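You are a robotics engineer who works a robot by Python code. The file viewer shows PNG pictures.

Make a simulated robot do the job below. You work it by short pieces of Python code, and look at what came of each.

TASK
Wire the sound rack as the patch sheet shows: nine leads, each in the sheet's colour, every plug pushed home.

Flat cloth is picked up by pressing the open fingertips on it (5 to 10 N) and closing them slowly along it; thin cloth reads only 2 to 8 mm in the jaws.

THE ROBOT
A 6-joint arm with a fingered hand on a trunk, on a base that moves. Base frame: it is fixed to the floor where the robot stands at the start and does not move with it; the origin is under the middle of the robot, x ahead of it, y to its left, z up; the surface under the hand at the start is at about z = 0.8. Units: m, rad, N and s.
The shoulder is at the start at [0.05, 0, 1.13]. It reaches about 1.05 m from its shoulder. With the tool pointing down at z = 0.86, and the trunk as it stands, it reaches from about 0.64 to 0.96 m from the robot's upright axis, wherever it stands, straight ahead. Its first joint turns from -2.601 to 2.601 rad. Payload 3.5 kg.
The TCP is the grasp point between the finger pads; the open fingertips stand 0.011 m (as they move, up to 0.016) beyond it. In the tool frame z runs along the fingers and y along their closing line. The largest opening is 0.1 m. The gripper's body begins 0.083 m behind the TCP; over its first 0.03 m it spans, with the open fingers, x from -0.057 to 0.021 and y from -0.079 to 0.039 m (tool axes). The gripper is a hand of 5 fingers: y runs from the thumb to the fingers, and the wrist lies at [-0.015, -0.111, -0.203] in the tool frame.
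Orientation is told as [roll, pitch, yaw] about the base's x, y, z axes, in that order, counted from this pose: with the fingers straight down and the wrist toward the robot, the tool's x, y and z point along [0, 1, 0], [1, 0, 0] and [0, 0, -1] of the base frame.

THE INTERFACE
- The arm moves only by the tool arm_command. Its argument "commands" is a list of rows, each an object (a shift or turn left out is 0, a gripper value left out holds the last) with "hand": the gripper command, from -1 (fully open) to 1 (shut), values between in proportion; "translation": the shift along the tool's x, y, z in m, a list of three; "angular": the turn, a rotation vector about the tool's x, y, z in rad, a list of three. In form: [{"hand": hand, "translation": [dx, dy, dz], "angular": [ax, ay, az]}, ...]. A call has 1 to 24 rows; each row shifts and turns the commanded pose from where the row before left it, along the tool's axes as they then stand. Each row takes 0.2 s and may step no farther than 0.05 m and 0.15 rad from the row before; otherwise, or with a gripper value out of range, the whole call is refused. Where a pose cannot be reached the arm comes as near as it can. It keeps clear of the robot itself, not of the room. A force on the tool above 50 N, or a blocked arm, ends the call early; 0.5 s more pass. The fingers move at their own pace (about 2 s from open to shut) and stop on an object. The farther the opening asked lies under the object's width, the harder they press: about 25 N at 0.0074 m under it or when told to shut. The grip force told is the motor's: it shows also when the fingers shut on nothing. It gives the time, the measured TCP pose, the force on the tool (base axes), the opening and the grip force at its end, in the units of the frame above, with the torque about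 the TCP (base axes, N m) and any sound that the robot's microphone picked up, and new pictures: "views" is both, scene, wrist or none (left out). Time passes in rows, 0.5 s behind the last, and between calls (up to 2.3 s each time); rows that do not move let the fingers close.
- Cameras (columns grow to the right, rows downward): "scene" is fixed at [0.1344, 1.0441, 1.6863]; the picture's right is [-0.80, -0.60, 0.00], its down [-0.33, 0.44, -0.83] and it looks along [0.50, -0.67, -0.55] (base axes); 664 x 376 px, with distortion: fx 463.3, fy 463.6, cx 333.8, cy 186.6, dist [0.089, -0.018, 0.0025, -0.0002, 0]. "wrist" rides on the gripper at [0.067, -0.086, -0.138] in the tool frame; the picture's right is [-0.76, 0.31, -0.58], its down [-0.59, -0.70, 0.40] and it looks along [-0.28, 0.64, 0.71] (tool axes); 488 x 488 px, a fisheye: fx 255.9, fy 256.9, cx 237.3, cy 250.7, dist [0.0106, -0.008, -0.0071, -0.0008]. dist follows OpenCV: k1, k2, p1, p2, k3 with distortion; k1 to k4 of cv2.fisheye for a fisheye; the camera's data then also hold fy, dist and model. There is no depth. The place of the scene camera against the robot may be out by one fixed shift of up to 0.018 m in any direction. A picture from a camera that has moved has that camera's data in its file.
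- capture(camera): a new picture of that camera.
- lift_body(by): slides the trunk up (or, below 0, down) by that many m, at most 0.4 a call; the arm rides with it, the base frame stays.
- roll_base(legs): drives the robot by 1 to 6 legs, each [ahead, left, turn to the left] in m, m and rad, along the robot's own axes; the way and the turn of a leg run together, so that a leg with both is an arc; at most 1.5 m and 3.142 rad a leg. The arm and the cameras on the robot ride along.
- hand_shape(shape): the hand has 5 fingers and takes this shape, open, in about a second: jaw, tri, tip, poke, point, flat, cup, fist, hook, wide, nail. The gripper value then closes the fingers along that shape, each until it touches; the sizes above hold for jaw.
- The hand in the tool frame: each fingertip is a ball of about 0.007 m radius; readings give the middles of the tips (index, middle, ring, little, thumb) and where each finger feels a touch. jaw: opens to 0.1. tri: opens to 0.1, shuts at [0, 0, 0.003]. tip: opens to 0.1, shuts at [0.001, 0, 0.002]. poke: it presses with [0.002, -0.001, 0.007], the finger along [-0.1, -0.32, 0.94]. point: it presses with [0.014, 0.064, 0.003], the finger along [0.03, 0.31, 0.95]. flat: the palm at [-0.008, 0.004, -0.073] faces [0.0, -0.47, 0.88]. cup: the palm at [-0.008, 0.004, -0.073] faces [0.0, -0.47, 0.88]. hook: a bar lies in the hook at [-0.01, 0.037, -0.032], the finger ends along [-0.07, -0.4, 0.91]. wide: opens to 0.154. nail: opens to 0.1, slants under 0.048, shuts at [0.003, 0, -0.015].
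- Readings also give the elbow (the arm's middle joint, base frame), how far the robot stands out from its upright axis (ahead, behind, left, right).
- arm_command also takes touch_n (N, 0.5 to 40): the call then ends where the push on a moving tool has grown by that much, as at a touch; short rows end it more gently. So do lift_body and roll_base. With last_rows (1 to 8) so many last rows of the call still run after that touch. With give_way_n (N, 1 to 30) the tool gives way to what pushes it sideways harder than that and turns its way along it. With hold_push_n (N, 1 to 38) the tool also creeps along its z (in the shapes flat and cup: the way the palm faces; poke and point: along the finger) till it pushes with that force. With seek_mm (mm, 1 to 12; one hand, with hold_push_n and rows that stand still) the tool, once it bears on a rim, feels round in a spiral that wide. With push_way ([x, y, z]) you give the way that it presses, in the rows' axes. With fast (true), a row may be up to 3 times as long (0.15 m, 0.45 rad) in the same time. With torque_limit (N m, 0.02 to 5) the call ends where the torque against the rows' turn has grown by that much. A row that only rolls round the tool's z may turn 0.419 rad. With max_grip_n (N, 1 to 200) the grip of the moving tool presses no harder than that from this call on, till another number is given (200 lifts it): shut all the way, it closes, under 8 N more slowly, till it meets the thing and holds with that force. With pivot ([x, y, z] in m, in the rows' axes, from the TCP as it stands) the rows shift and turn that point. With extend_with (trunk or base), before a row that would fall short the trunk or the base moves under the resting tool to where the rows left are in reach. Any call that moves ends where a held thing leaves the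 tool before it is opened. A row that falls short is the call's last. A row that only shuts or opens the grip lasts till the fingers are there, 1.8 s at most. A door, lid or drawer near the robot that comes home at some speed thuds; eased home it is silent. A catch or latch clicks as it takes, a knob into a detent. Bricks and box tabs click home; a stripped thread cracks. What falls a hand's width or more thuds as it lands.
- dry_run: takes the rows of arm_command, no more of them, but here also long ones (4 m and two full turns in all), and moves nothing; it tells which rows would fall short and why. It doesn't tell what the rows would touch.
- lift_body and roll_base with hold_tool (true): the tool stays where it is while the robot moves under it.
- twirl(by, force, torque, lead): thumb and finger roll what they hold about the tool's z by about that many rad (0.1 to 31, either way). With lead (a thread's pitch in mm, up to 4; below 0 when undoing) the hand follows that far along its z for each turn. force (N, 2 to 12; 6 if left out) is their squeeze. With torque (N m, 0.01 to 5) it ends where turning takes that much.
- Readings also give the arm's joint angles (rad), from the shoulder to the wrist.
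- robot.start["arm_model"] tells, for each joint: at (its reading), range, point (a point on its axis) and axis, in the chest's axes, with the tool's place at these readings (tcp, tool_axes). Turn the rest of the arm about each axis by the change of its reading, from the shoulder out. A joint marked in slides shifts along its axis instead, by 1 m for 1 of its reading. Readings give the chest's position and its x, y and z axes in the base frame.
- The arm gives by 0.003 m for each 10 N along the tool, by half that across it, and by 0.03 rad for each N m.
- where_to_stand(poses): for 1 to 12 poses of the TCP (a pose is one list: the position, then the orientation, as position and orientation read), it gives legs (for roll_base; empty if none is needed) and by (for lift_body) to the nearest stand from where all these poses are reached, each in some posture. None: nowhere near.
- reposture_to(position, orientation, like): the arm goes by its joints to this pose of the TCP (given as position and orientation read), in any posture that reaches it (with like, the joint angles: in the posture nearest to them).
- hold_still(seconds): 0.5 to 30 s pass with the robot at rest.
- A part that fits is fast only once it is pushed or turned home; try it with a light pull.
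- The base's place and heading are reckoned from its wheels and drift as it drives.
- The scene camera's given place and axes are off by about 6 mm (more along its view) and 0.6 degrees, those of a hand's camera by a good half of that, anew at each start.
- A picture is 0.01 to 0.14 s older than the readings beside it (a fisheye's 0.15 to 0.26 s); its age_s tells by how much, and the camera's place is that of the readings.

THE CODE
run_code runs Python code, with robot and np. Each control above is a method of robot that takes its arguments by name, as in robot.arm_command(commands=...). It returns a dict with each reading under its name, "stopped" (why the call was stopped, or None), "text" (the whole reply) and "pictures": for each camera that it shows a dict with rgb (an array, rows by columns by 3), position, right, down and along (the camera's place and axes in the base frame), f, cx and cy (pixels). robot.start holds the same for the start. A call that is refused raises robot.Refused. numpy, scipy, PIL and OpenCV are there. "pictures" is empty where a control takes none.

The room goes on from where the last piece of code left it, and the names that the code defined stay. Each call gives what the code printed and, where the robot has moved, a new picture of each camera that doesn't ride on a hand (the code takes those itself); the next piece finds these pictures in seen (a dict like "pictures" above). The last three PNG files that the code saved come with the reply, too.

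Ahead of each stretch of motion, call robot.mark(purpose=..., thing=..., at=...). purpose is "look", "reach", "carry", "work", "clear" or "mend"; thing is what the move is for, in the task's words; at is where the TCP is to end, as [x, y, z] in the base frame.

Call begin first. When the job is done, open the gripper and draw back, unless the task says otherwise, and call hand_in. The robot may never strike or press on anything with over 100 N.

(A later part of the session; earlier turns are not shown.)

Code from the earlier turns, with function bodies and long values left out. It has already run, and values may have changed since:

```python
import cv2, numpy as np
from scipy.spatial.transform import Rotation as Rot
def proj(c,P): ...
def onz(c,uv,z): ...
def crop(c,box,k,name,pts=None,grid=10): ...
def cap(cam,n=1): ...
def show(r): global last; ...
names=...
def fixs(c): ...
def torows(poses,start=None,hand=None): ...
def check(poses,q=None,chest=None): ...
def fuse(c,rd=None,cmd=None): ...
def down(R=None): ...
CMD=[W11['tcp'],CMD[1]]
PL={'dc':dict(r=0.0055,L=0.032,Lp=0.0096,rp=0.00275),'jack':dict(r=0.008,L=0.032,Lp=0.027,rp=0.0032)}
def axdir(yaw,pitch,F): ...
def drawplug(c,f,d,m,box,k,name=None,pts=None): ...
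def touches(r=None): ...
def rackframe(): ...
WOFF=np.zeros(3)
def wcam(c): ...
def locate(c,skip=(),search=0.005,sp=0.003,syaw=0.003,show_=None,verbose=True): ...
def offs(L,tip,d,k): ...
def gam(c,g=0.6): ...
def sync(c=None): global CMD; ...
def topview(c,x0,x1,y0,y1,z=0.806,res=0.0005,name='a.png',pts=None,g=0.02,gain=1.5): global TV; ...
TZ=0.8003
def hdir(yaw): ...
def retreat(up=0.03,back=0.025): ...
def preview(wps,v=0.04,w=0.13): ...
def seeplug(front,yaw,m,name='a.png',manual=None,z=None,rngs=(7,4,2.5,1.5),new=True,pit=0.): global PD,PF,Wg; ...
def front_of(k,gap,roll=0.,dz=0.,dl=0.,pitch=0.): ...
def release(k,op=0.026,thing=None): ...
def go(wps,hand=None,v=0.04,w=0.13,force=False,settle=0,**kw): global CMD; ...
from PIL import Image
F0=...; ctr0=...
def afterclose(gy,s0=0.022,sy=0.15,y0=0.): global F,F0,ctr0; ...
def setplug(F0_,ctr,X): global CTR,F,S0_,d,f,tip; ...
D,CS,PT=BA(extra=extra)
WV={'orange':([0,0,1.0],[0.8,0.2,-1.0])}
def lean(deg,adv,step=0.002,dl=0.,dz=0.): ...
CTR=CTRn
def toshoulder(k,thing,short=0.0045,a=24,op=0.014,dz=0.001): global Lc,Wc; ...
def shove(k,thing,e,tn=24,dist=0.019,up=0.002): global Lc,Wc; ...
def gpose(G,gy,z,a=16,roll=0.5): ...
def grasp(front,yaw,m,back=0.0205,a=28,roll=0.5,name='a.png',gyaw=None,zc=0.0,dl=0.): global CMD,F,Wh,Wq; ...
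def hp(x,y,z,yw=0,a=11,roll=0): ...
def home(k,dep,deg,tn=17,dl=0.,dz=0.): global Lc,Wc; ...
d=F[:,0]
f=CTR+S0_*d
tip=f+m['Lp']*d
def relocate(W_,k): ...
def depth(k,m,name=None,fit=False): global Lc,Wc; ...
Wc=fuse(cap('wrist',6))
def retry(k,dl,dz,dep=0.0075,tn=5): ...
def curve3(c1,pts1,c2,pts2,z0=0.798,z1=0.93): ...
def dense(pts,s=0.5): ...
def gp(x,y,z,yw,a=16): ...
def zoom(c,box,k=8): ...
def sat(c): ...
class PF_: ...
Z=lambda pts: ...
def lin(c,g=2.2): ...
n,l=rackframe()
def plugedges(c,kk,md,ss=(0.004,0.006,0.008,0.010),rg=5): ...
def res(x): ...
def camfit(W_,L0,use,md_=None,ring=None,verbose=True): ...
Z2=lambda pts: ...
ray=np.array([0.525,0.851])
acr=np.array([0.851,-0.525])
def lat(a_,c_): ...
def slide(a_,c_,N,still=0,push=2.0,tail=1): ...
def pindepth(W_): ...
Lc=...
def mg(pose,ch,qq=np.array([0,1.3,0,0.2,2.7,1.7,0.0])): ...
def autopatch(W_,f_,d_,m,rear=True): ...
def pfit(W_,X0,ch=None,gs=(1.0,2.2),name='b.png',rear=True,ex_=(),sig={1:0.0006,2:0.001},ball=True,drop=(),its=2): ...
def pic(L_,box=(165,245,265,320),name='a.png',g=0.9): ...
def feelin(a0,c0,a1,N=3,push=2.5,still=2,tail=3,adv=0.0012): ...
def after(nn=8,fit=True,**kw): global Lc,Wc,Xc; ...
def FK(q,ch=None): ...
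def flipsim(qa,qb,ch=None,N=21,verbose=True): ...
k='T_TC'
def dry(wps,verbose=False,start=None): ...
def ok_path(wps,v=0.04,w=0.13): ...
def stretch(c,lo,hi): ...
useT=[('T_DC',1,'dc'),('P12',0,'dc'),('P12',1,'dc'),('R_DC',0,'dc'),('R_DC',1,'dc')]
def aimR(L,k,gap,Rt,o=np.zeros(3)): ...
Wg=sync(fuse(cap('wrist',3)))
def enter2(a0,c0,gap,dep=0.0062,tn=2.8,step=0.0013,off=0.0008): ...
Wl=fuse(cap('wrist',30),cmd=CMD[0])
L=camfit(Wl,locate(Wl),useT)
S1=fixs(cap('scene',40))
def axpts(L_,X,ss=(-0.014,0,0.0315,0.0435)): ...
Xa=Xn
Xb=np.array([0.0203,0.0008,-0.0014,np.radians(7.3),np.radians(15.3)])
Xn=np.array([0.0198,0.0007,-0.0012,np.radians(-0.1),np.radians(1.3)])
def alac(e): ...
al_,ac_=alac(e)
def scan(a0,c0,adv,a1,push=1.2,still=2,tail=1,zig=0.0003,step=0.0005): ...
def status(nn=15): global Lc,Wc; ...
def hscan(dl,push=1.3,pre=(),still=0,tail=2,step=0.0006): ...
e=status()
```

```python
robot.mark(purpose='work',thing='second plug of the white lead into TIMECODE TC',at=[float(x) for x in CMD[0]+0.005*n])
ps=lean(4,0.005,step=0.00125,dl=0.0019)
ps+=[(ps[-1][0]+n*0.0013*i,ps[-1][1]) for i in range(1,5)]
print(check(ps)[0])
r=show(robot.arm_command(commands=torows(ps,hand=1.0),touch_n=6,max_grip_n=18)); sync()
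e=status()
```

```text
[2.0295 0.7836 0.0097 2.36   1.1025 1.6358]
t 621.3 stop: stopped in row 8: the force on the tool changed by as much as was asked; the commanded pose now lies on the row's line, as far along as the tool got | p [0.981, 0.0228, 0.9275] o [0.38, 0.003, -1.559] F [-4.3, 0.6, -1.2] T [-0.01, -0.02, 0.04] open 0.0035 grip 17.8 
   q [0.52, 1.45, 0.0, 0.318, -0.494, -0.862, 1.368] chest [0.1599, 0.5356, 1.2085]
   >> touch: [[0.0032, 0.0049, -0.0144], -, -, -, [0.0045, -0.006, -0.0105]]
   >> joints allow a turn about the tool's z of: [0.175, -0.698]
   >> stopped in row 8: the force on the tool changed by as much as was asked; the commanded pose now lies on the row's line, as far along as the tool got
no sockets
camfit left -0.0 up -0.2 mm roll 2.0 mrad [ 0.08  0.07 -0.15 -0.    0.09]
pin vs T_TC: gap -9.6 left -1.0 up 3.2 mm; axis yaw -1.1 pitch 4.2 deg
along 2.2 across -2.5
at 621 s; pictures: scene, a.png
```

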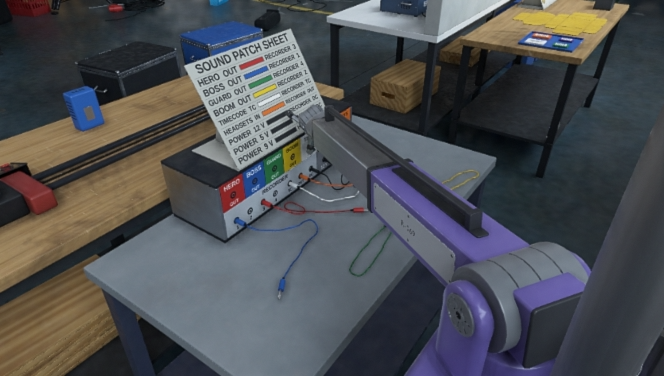

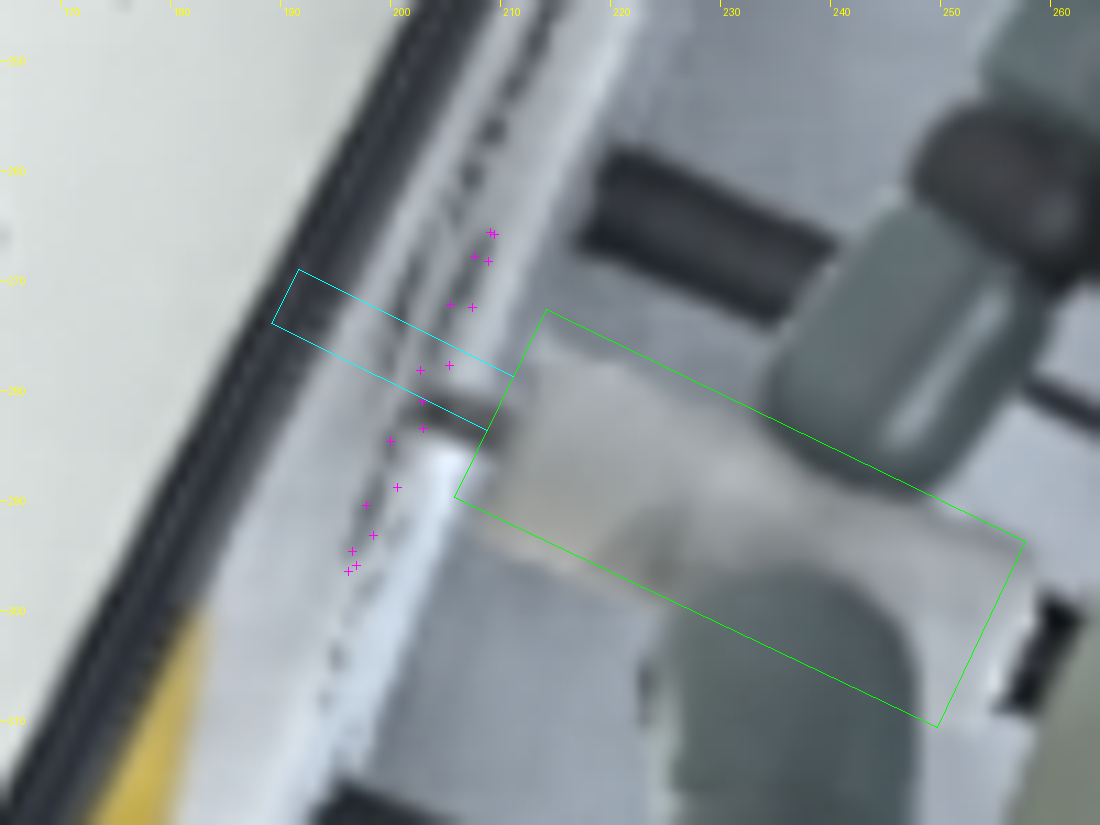

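```python
e=toshoulder(k,'second plug of the white lead',short=0.0058,a=23)
```

```text
t 622.9 stop: None | p [0.9805, 0.0226, 0.9271] o [0.377, 0.004, -1.56] F [0.2, 0.4, -0.3] T [-0.02, 0.0, -0.01] open 0.0145 grip 0.1 
   q [0.522, 1.45, 0.0, 0.318, -0.494, -0.864, 1.367] chest [0.1603, 0.5356, 1.2085]
   >> joints allow a turn about the tool's z of: [0.175, -0.698]
t 624.3 stop: None | p [0.9622, 0.0237, 0.9247] o [0.401, 0.0, -1.552] F [0.2, -0.7, 0.1] T [-0.02, -0.02, 0.02] open 0.0143 grip 0.1 
   q [0.536, 1.44, 0.0, 0.297, -0.48, -0.826, 1.356] chest [0.1602, 0.5356, 1.2085]
   >> mean force: [-0.37, -0.24, -0.01]
   >> joints allow a turn about the tool's z of: [0.349, -0.698]
locate ['BOOM'] shift mm [0.7 0.3 0. ] rot deg [ 0. -0.  0.] max res px 0.0
pinch: back 43.4 left 0.2 up 0.5
at 624 s; pictures: scene, a.png
```

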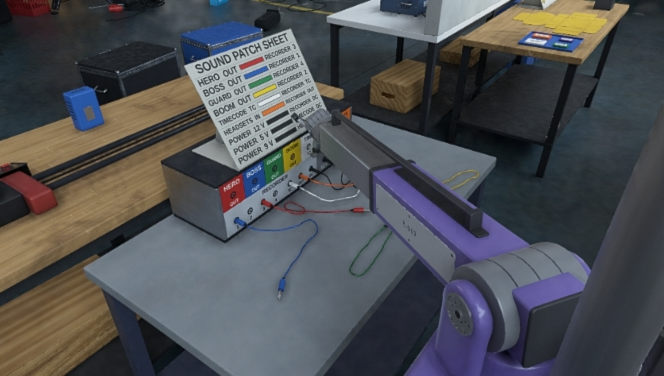

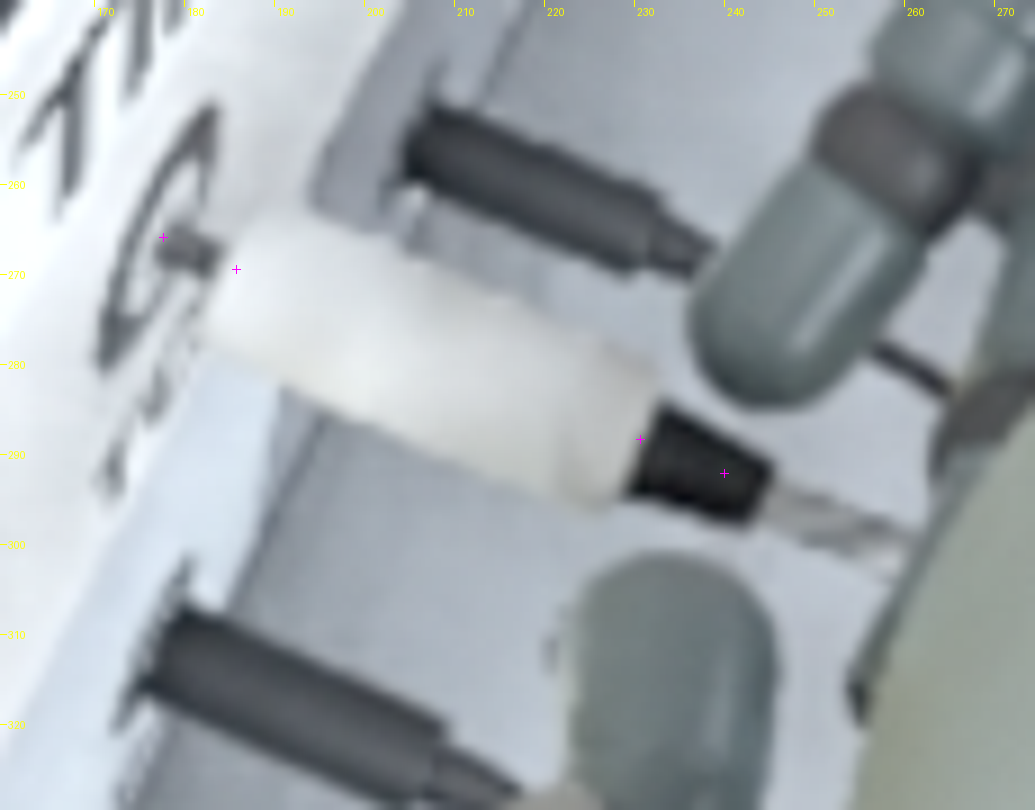

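```python
ok=shove(k,'second plug of the white lead',e,tn=24,dist=0.019,up=0.0015); print(ok)
```

```text
t 627.4 stop: stopped in row 11: the force on the tool changed by as much as was asked; the commanded pose now lies on the row's line, as far along as the tool got | p [0.9674, 0.0223, 0.9261] o [0.404, 0.002, -1.559] F [-7.4, -1.4, 0.7] T [0.04, -0.1, -0.04] open 0.0001 grip 20.2 
   q [0.532, 1.442, 0.0, 0.304, -0.487, -0.831, 1.368] chest [0.1565, 0.5358, 1.2079]
   >> touch: [[0.0066, 0.0024, -0.0115], -, -, -, [0.0034, -0.0037, -0.0125]]
   >> joints allow a turn about the tool's z of: [0.349, -0.698]
   >> heard: snap
   >> stopped in row 11: the force on the tool changed by as much as was asked; the commanded pose now lies on the row's line, as far along as the tool got
locate ['BOOM'] shift mm [0.9 0.3 0. ] rot deg [ 0. -0.  0.] max res px 0.0
True
at 627 s; pictures: scene, a.png
```

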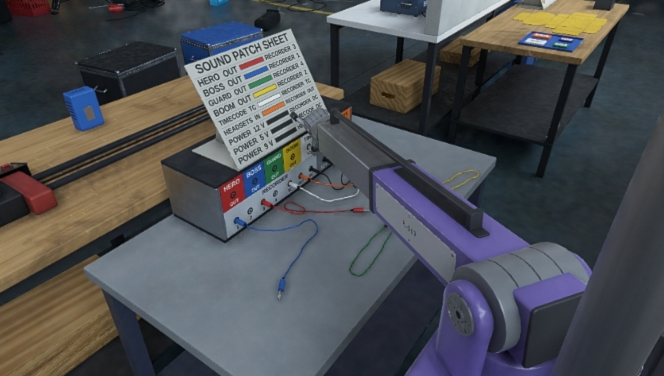

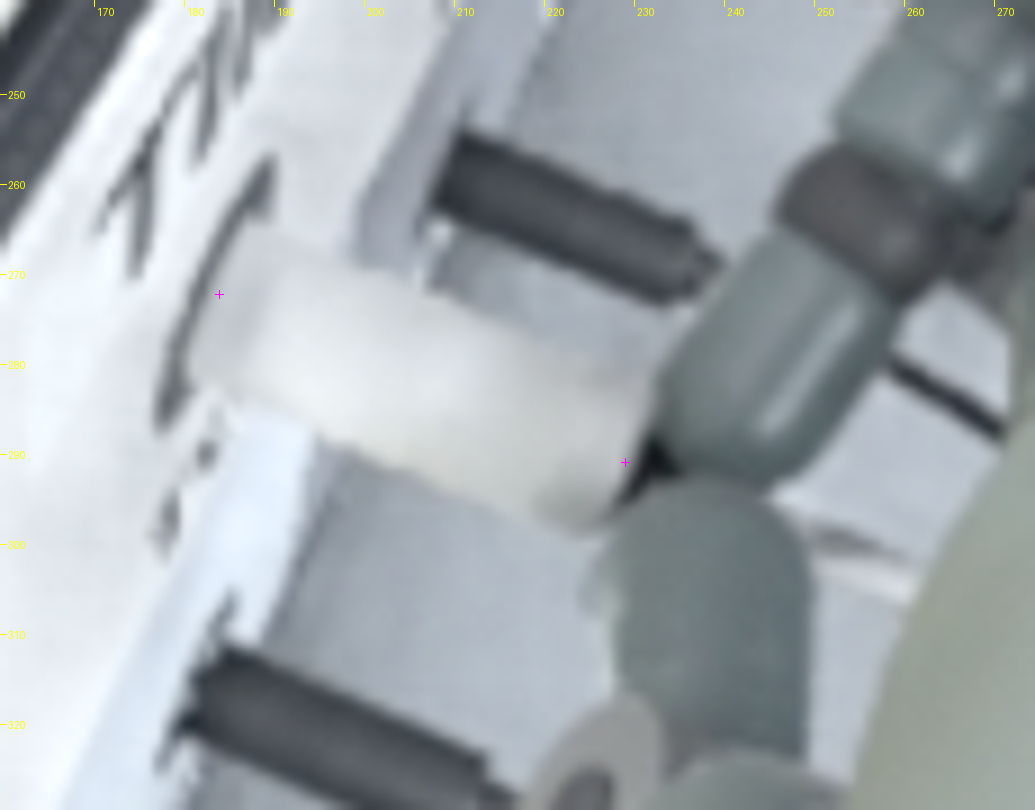

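```python
release(k,op=0.023,thing='white lead')
m=PL['jack']; k='R4'
front=np.array([0.691,0.047,TZ+m['r']]); yaw=np.radians(-83); gy=yaw; aW=21
Pg=gpose(front-0.022*hdir(yaw),gy,0.8081,a=aW,roll=0); Ppre=(Pg[0]+[0,0,0.028]-0.006*hdir(gy),Pg[1])
wps=[retreat(0.022,0.010),gp(0.88,0.04,0.985,-12,22),gp(0.75,0.07,0.94,-55,21),gp(0.692,0.078,0.87,-80,21),Ppre]; preview(wps); print(check([Pg])[0])
robot.mark(purpose='reach',thing='first plug of the green lead',at=[float(x) for x in Pg[0]])
if ok_path(wps):
    go(wps,settle=2)
    front,yaw=seeplug(front,yaw,m,rngs=(5,3,1.5),name='b.png')
    Image.fromarray(np.clip(gam(Wg,0.7)['rgb'],0,255).astype(np.uint8)).resize((976,976),Image.LANCZOS).save('a.png')
```

```text
t 628.8 stop: None | p [0.9696, 0.0233, 0.9268] o [0.408, -0.007, -1.55] F [0.2, 0.2, -0.3] T [-0.01, -0.02, 0.01] open 0.024 grip 0.0 
   q [0.532, 1.44, 0.0, 0.302, -0.487, -0.819, 1.365] chest [0.159, 0.5344, 1.2079]
   >> joints allow a turn about the tool's z of: [0.349, -0.698]
rows 14 margins [1.9978 0.6201 0.0385 2.1245 0.3685 0.3443] jump 0.13 q [ 0.5678  1.2833  0.      0.2349 -0.6481 -1.6338  2.6576] {'wrist': 0.152, 'base': 0.121, 'cam': 0.09, 'fore': 0.196, 'palm': 0.083, 'kn': 0.106}
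[1.9911 0.5846 0.0846 2.213  0.4054 0.328 ]
t 632.2 stop: None | p [0.6829, 0.0655, 0.8217] o [0.364, 0.005, -3.021] F [-0.7, 0.0, -0.7] T [-0.01, -0.05, 0.0] open 0.0237 grip 0.1 
   q [0.56, 1.285, 0.0, 0.23, -0.648, -1.627, 2.649] chest [0.1586, 0.5346, 1.2079]
   >> mean force: [0.13, -0.28, 0.1]
   >> joints allow a turn about the tool's z of: [0.349, -2.094]
fit: front 15.3 mm ahead, off left/up -1.0 -0.0 mm, yaw 3.3 pitch -0.0 deg, rms 0.35 px
front [0.6909 0.0467 0.8075] yaw -79.7 box 148 261
at 632 s; pictures: scene, b.png, a.png
```

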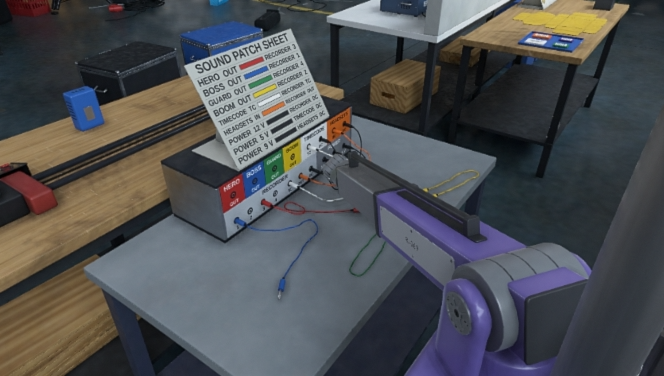

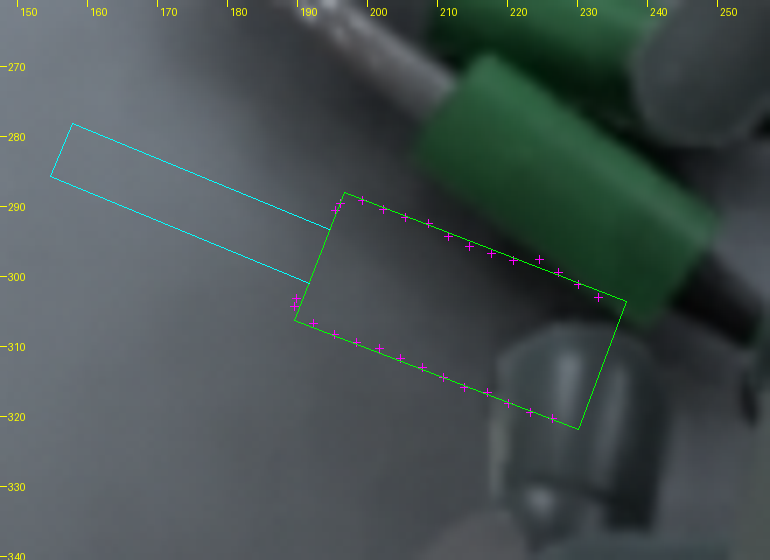

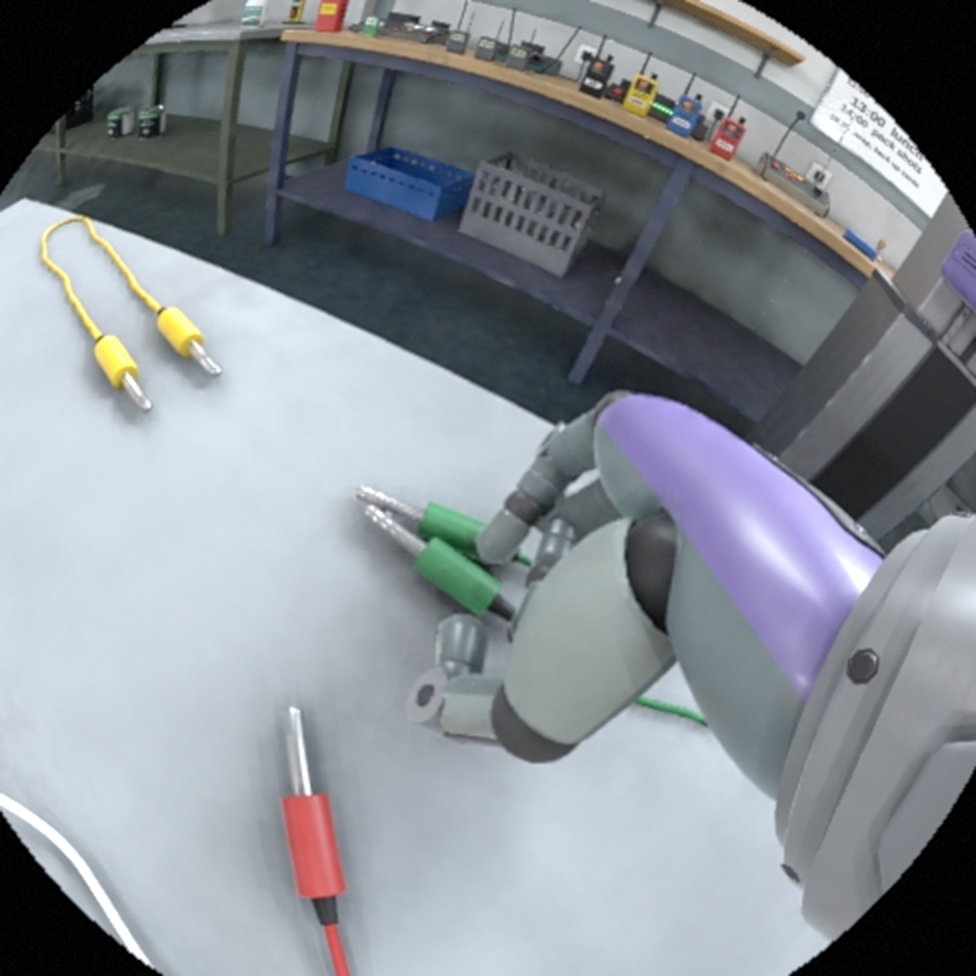

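```python
Wg=fuse(cap('wrist',6),cmd=CMD[0]); c=wcam(Wg); zj=TZ+m['r']
def twopt(c,uf,ur,z): 
    f0=onz(c,uf,z)[0]; r0=onz(c,ur,z)[0]; return f0,np.arctan2(*(f0-r0)[[1,0]])
fa,ya=twopt(c,(212,275.5),(245,299),zj); fb,yb=twopt(c,(212,259.5),(243,271),zj)
g1,y1=seeplug(fa,ya,m,rngs=(3,2,1.5),new=False,name='b.png'); print(fb,np.degrees(yb))
topview(c,0.60,0.78,-0.02,0.16,z=zj,res=0.0002,name='a.png',g=0.01,gain=1.6)
```

```text
fit: front 14.9 mm ahead, off left/up 0.4 0.1 mm, yaw -1.1 pitch -0.0 deg, rms 0.23 px
front [0.6667 0.0495 0.8076] yaw -97.7 box 165 241
[0.6534 0.0422 0.8075] -78.37635062310346
at 632 s; pictures: b.png, a.png
```

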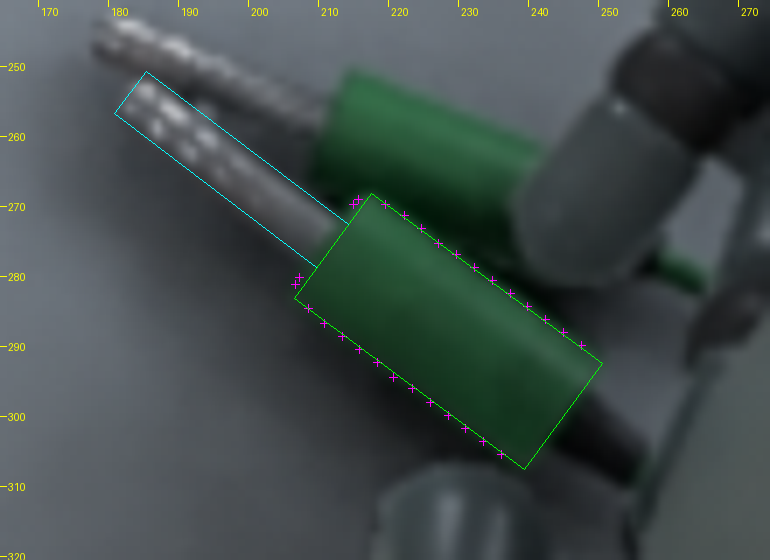

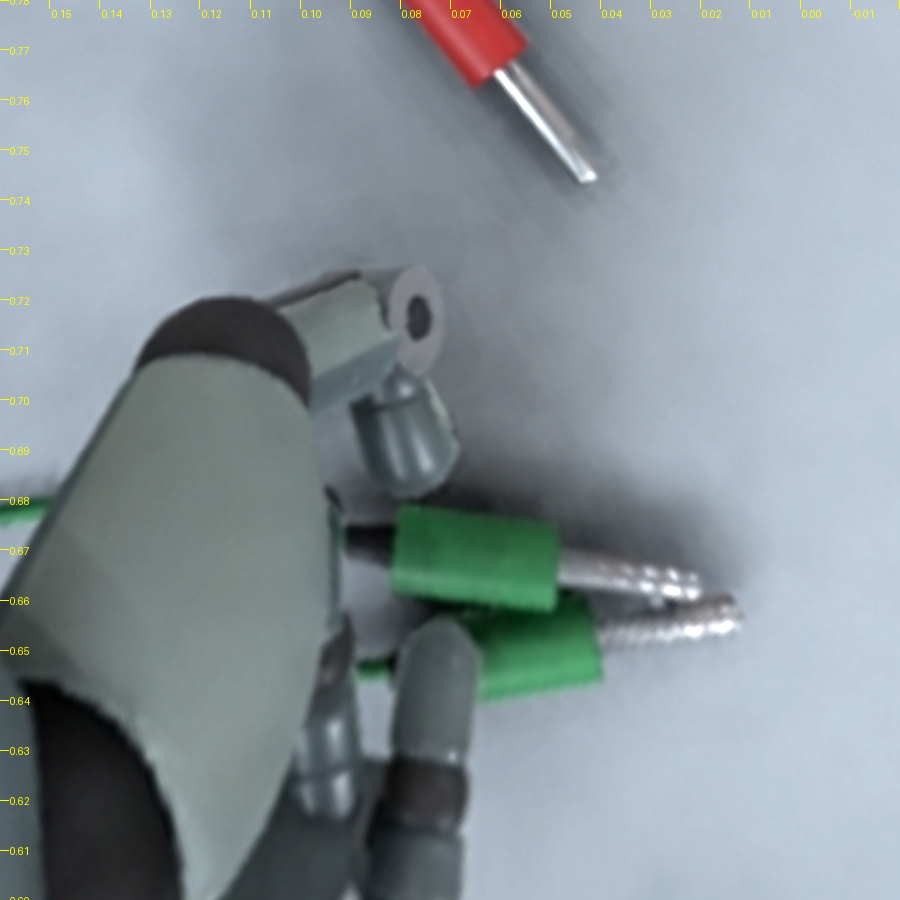

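```python
gyd=-94; aW=20
wps=[gp(0.6765,0.079,0.825,gyd,aW),gp(0.6768,0.079,0.8175,gyd,aW),gp(0.679,0.079,0.8135,gyd,aW),gp(0.701,0.075,0.8125,gyd,aW)]; preview(wps,v=0.005,w=0.08)
if ok_path(wps,v=0.005,w=0.08):
    go(wps,v=0.005,w=0.08,touch_n=4,max_grip_n=5,settle=1)
    Wg=fuse(cap('wrist',4),cmd=CMD[0]); c=wcam(Wg); print(touches())
    crop(gam(Wg,0.7),(130,210,310,370),6,'a.png')
```

```text
rows 12 margins [1.9784 0.6004 0.0535 2.2245 0.2772 0.198 ] jump 0.04 q [ 0.5734  1.2696  0.      0.2781 -0.5638 -1.7299  2.8039] {'wrist': 0.135, 'base': 0.177, 'cam': 0.195, 'fore': 0.181, 'palm': 0.234, 'kn': 0.298}
t 635.0 stop: None | p [0.6969, 0.0692, 0.7991] o [0.348, -0.004, 3.073] F [0.4, 0.2, -0.5] T [-0.01, -0.01, -0.01] open 0.0237 grip 0.0 
   q [0.56, 1.271, 0.0, 0.274, -0.565, -1.731, 2.796] chest [0.1587, 0.5345, 1.2079]
   >> joints allow a turn about the tool's z of: [0.175, -2.443]
[None, None, None, None, None]
at 635 s; pictures: scene, a.png
```

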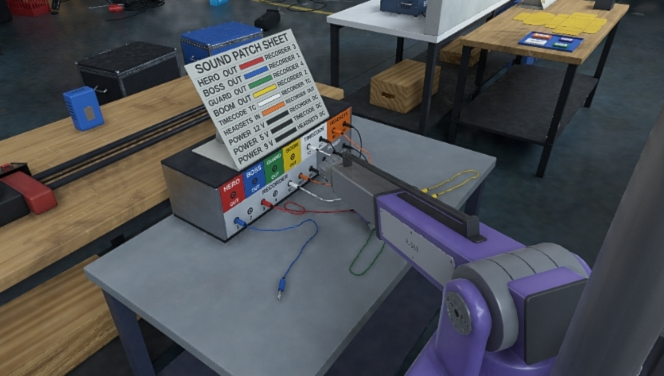

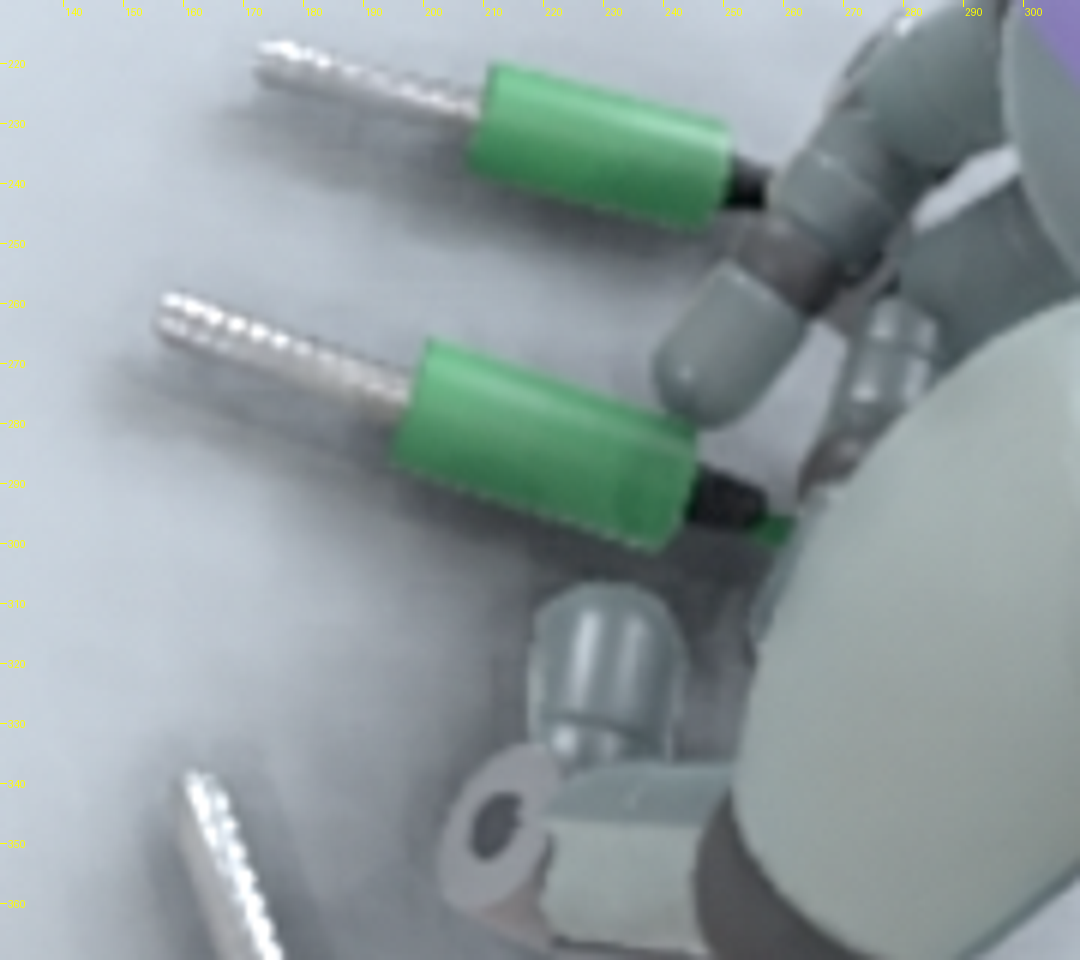

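```python
fa,ya=twopt(c,(198,276.5),(242,291.5),zj)
front,yaw=seeplug(fa,ya,m,rngs=(3,2,1.5),new=False,name='b.png')
fb,yb=twopt(c,(209.5,228),(249,239),zj); print('green-2',fb,np.degrees(yb))
gy=yaw; aW=21
ok=grasp(front,yaw,m,back=0.0225,a=aW,roll=0,gyaw=gy); print(ok,touches(),last['fingertips'])
if ok:
    robot.mark(purpose='carry',thing='first plug of the green lead to RECORDER 4',at=[0.95,0.2,0.838])
    show(robot.arm_command(commands=[{'hand':1.0},{}],max_grip_n=11,hold_push_n=3.5,push_way=down()))
    Wq=sync(fuse(cap('wrist',12))); afterclose(gy,s0=0.0225,y0=0.0); print(last['fingertips'])
```

```text
fit: front 15.4 mm ahead, off left/up 0.0 0.1 mm, yaw -0.3 pitch 0.0 deg, rms 0.33 px
front [0.6971 0.0469 0.8076] yaw -87.4 box 153 240
green-2 [0.6533 0.0408 0.8075] -81.40914057271512
t 636.3 stop: None | p [0.6917, 0.0614, 0.7942] o [0.364, 0.005, -3.098] F [-0.4, -0.5, 0.5] T [0.04, -0.01, -0.02] open 0.0236 grip 0.1 
   q [0.562, 1.258, 0.0, 0.26, -0.618, -1.649, 2.723] chest [0.1587, 0.5346, 1.208]
   >> touch: [[-0.0027, 0.0183, -0.0072], -, -, -, -]
   >> joints allow a turn about the tool's z of: [0.349, -2.269]
t 638.2 stop: None | p [0.6921, 0.0609, 0.7932] o [0.364, 0.005, -3.099] F [0.2, 0.2, 1.8] T [0.02, -0.01, 0.02] open 0.0107 grip 2.9 
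   q [0.562, 1.255, 0.0, 0.26, -0.618, -1.648, 2.724] chest [0.1587, 0.5346, 1.2079]
   >> mean force: [-0.28, -0.23, 1.84]
   >> touch: [[0.0026, 0.0074, -0.0155], -, -, -, [0.0031, -0.0092, -0.0138]]
   >> joints allow a turn about the tool's z of: [0.349, -2.269]
True [[0.0026, 0.0074, -0.0155], None, None, None, [0.0031, -0.0092, -0.0138]] [[0.0044, 0.0115, -0.0153], [-0.0076, -0.0136, -0.0359], [-0.0229, -0.0169, -0.0437], [-0.0316, -0.0174, -0.052], [0.0025, -0.0143, -0.0161]]
t 639.2 stop: None | p [0.6921, 0.0614, 0.793] o [0.362, 0.005, -3.098] F [1.2, 0.1, 3.9] T [-0.01, 0.02, 0.06] open 0.0091 grip 10.5 
   q [0.562, 1.255, 0.0, 0.26, -0.618, -1.646, 2.724] chest [0.1586, 0.5348, 1.208]
   >> mean force: [0.36, 0.21, 2.42]
   >> touch: [[0.0042, 0.0071, -0.0152], -, -, -, [0.0038, -0.0092, -0.0125]]
   >> joints allow a turn about the tool's z of: [0.349, -2.269]
pinch height over axis mm [0.8 1.3]
fit: front 21.5 mm ahead, off left/up 0.9 0.1 mm, yaw 5.1 pitch 0.0 deg, rms 0.20 px
ctr0 [ 0.004  -0.001  -0.0144] yaw in hand 5.1, tip line 3.3
[[0.0049, 0.0112, -0.015], [-0.008, -0.0155, -0.0483], [-0.0225, -0.0187, -0.0538], [-0.0324, -0.0172, -0.0607], [0.0038, -0.0133, -0.0158]]
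at 639 s; pictures: scene, b.png, a.png
```

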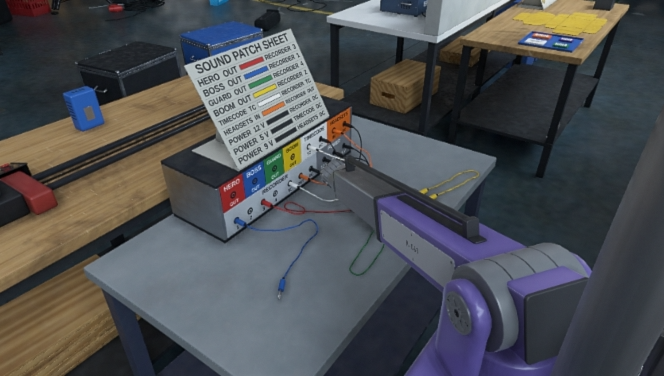

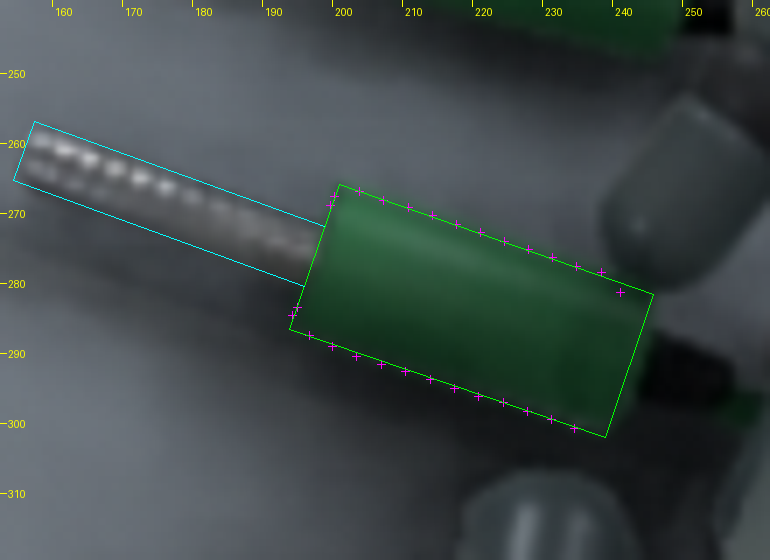

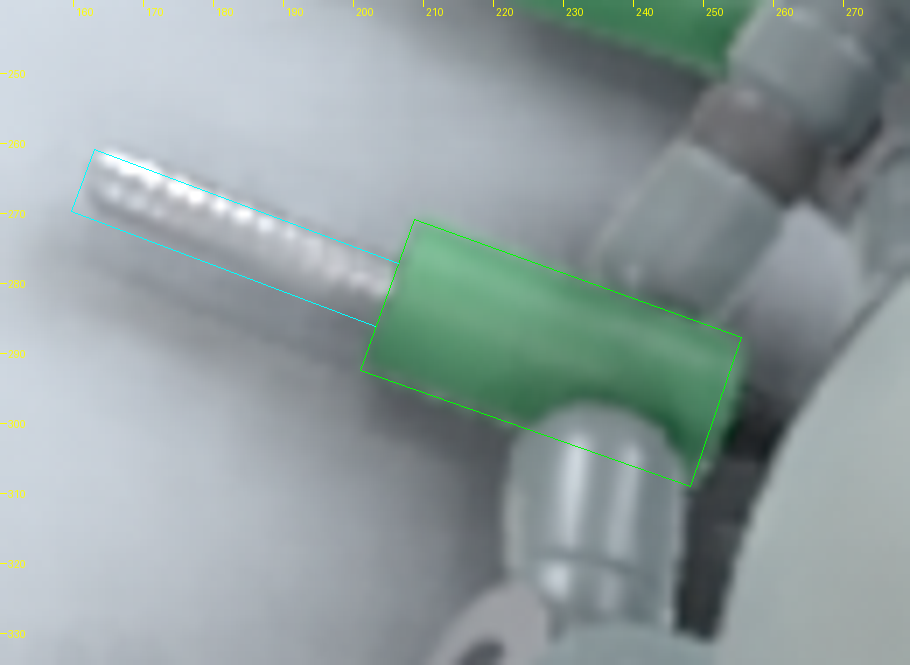

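```python
Xq=np.array([S0_,0.0009,0,np.arctan2(*(F0.T@d)[[1,0]]),0]); Wq0=Wq; WV['green']=([0.5,0,0.5],[-0.6,1.0,-0.4])
print('table'); Xt=pfit(Wq0,Xq,name=None,gs=(1.0,2.2),sig={1:0.0006,2:0.0003},ch=[0.6,0,0.4])
RO=np.radians(15)
wps=[hp(0.697,0.072,0.84,-85,21),hp(0.73,0.13,0.885,-55,21),hp(0.81,0.195,0.89,-15,21,8),front_of(k,0.045,roll=RO,dz=0.012),front_of(k,0.012,roll=RO)]
preview(wps)
if ok_path(wps):
    go(wps,hand=1.0,settle=2,v=0.035)
    Wl=fuse(cap('wrist',20),cmd=CMD[0]); L=locate(Wl); offs(L,tip,d,k)
    drawplug(gam(L,0.8),L['tcp']+L['R']@f,L['R']@d,m,(80,190,290,420),5,'a.png',proj(L,[PT[x] for x in names])); print(last['fingertips'])
```

```text
table
s 21.2 left 0.9 up -0.0 yaw 0.6±0.8 pitch -5.2±1.3 r 7.20 L 31.70 sg 0.93 sh 0.30 Lp 29.50 rp 3.00 rms 1.90
    g 1.0 tip left 1.4 up -4.7
s 21.3 left 0.8 up 0.0 yaw 1.2±0.6 pitch -4.2±0.7 r 7.20 L 31.70 sg 0.87 sh 0.30 Lp 29.50 rp 3.00 rms 0.67
    g 2.2 tip left 1.9 up -3.7
rows 15 margins [1.997  0.6101 0.0782 2.1312 0.3529 0.2996] jump 0.12 q [ 0.3961  1.3437  0.      0.2454 -0.3468 -0.9699  1.5355] {'wrist': 0.094, 'base': 0.079, 'cam': 0.025, 'fore': 0.152, 'palm': 0.064, 'kn': 0.093}
t 643.1 stop: None | p [0.9383, 0.1985, 0.8352] o [0.333, 0.258, -1.642] F [0.5, 0.7, -0.5] T [0.02, 0.0, 0.0] open 0.0093 grip 5.4 
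   q [0.38, 1.344, 0.0, 0.246, -0.354, -0.974, 1.545] chest [0.159, 0.5348, 1.2079]
   >> mean force: [0.45, 0.15, -0.05]
   >> touch: [[0.0031, 0.0069, -0.0146], -, -, -, [0.0037, -0.0073, -0.0149]]
   >> joints allow a turn about the tool's z of: [0.873, -0.873]
locate ['GUARD', 'BOOM', 'R2', 'R4'] shift mm [ 0.3 -0.  -0.7] rot deg [ 0.03  0.   -0.09] max res px 0.15
pin vs R4: gap 11.1 left 0.5 up -1.9 mm; axis yaw -0.3 pitch -0.3 deg
[[0.0037, 0.0118, -0.0156], [-0.0082, -0.0163, -0.0479], [-0.0227, -0.019, -0.0554], [-0.0321, -0.0174, -0.0615], [0.0028, -0.013, -0.0149]]
at 643 s; pictures: scene, a.png
```

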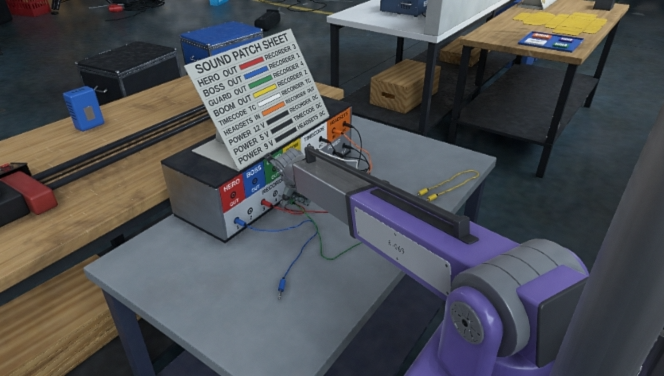

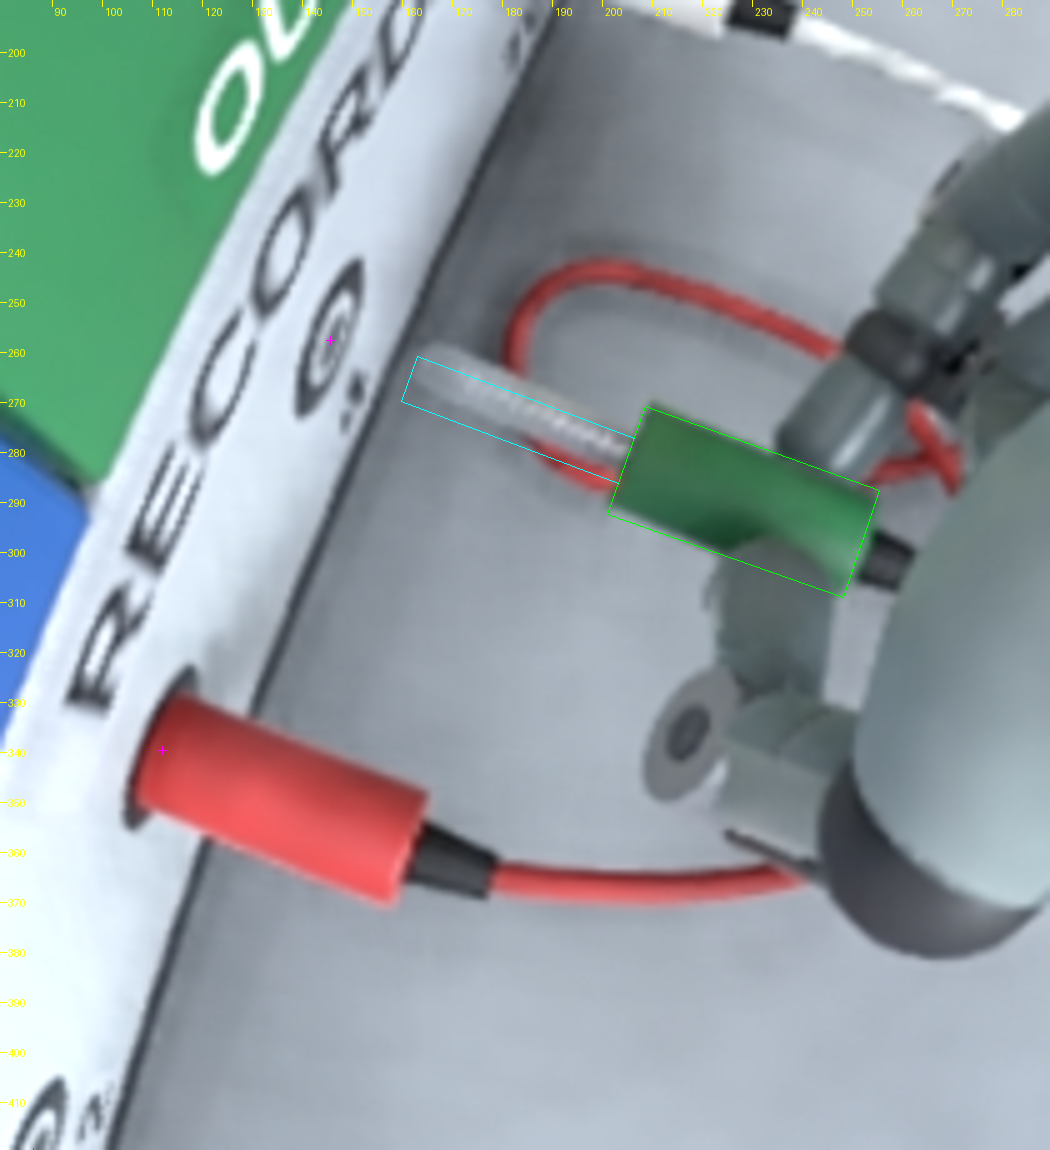

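```python
import inspect
Wl=fuse(cap('wrist',12),cmd=CMD[0]); L=locate(Wl); n,l=rackframe()
print(Xq, S0_, CTR, ctr0)
e=offs(L,tip,d,k)
Image.fromarray(np.clip(gam(Wl,0.8)['rgb'],0,255).astype(np.uint8)).resize((976,976),Image.BICUBIC).save('b.png')
pic(L,box=(135,225,275,330))
Image.fromarray(zoom(gam(Wl,0.8),(135,225,275,330),8)).save('c.png')
```

```text
locate ['GUARD', 'BOOM', 'R2', 'R4'] shift mm [ 0.3 -0.  -0.7] rot deg [ 0.04  0.   -0.1 ] max res px 0.13
[0.0216 0.0009 0.     0.0889 0.    ] 0.02159409032409406 [ 0.004  -0.001  -0.0144] [ 0.004  -0.001  -0.0144]
pin vs R4: gap 11.1 left 0.5 up -1.9 mm; axis yaw -0.3 pitch -0.3 deg
at 643 s; pictures: b.png, a.png, c.png
```

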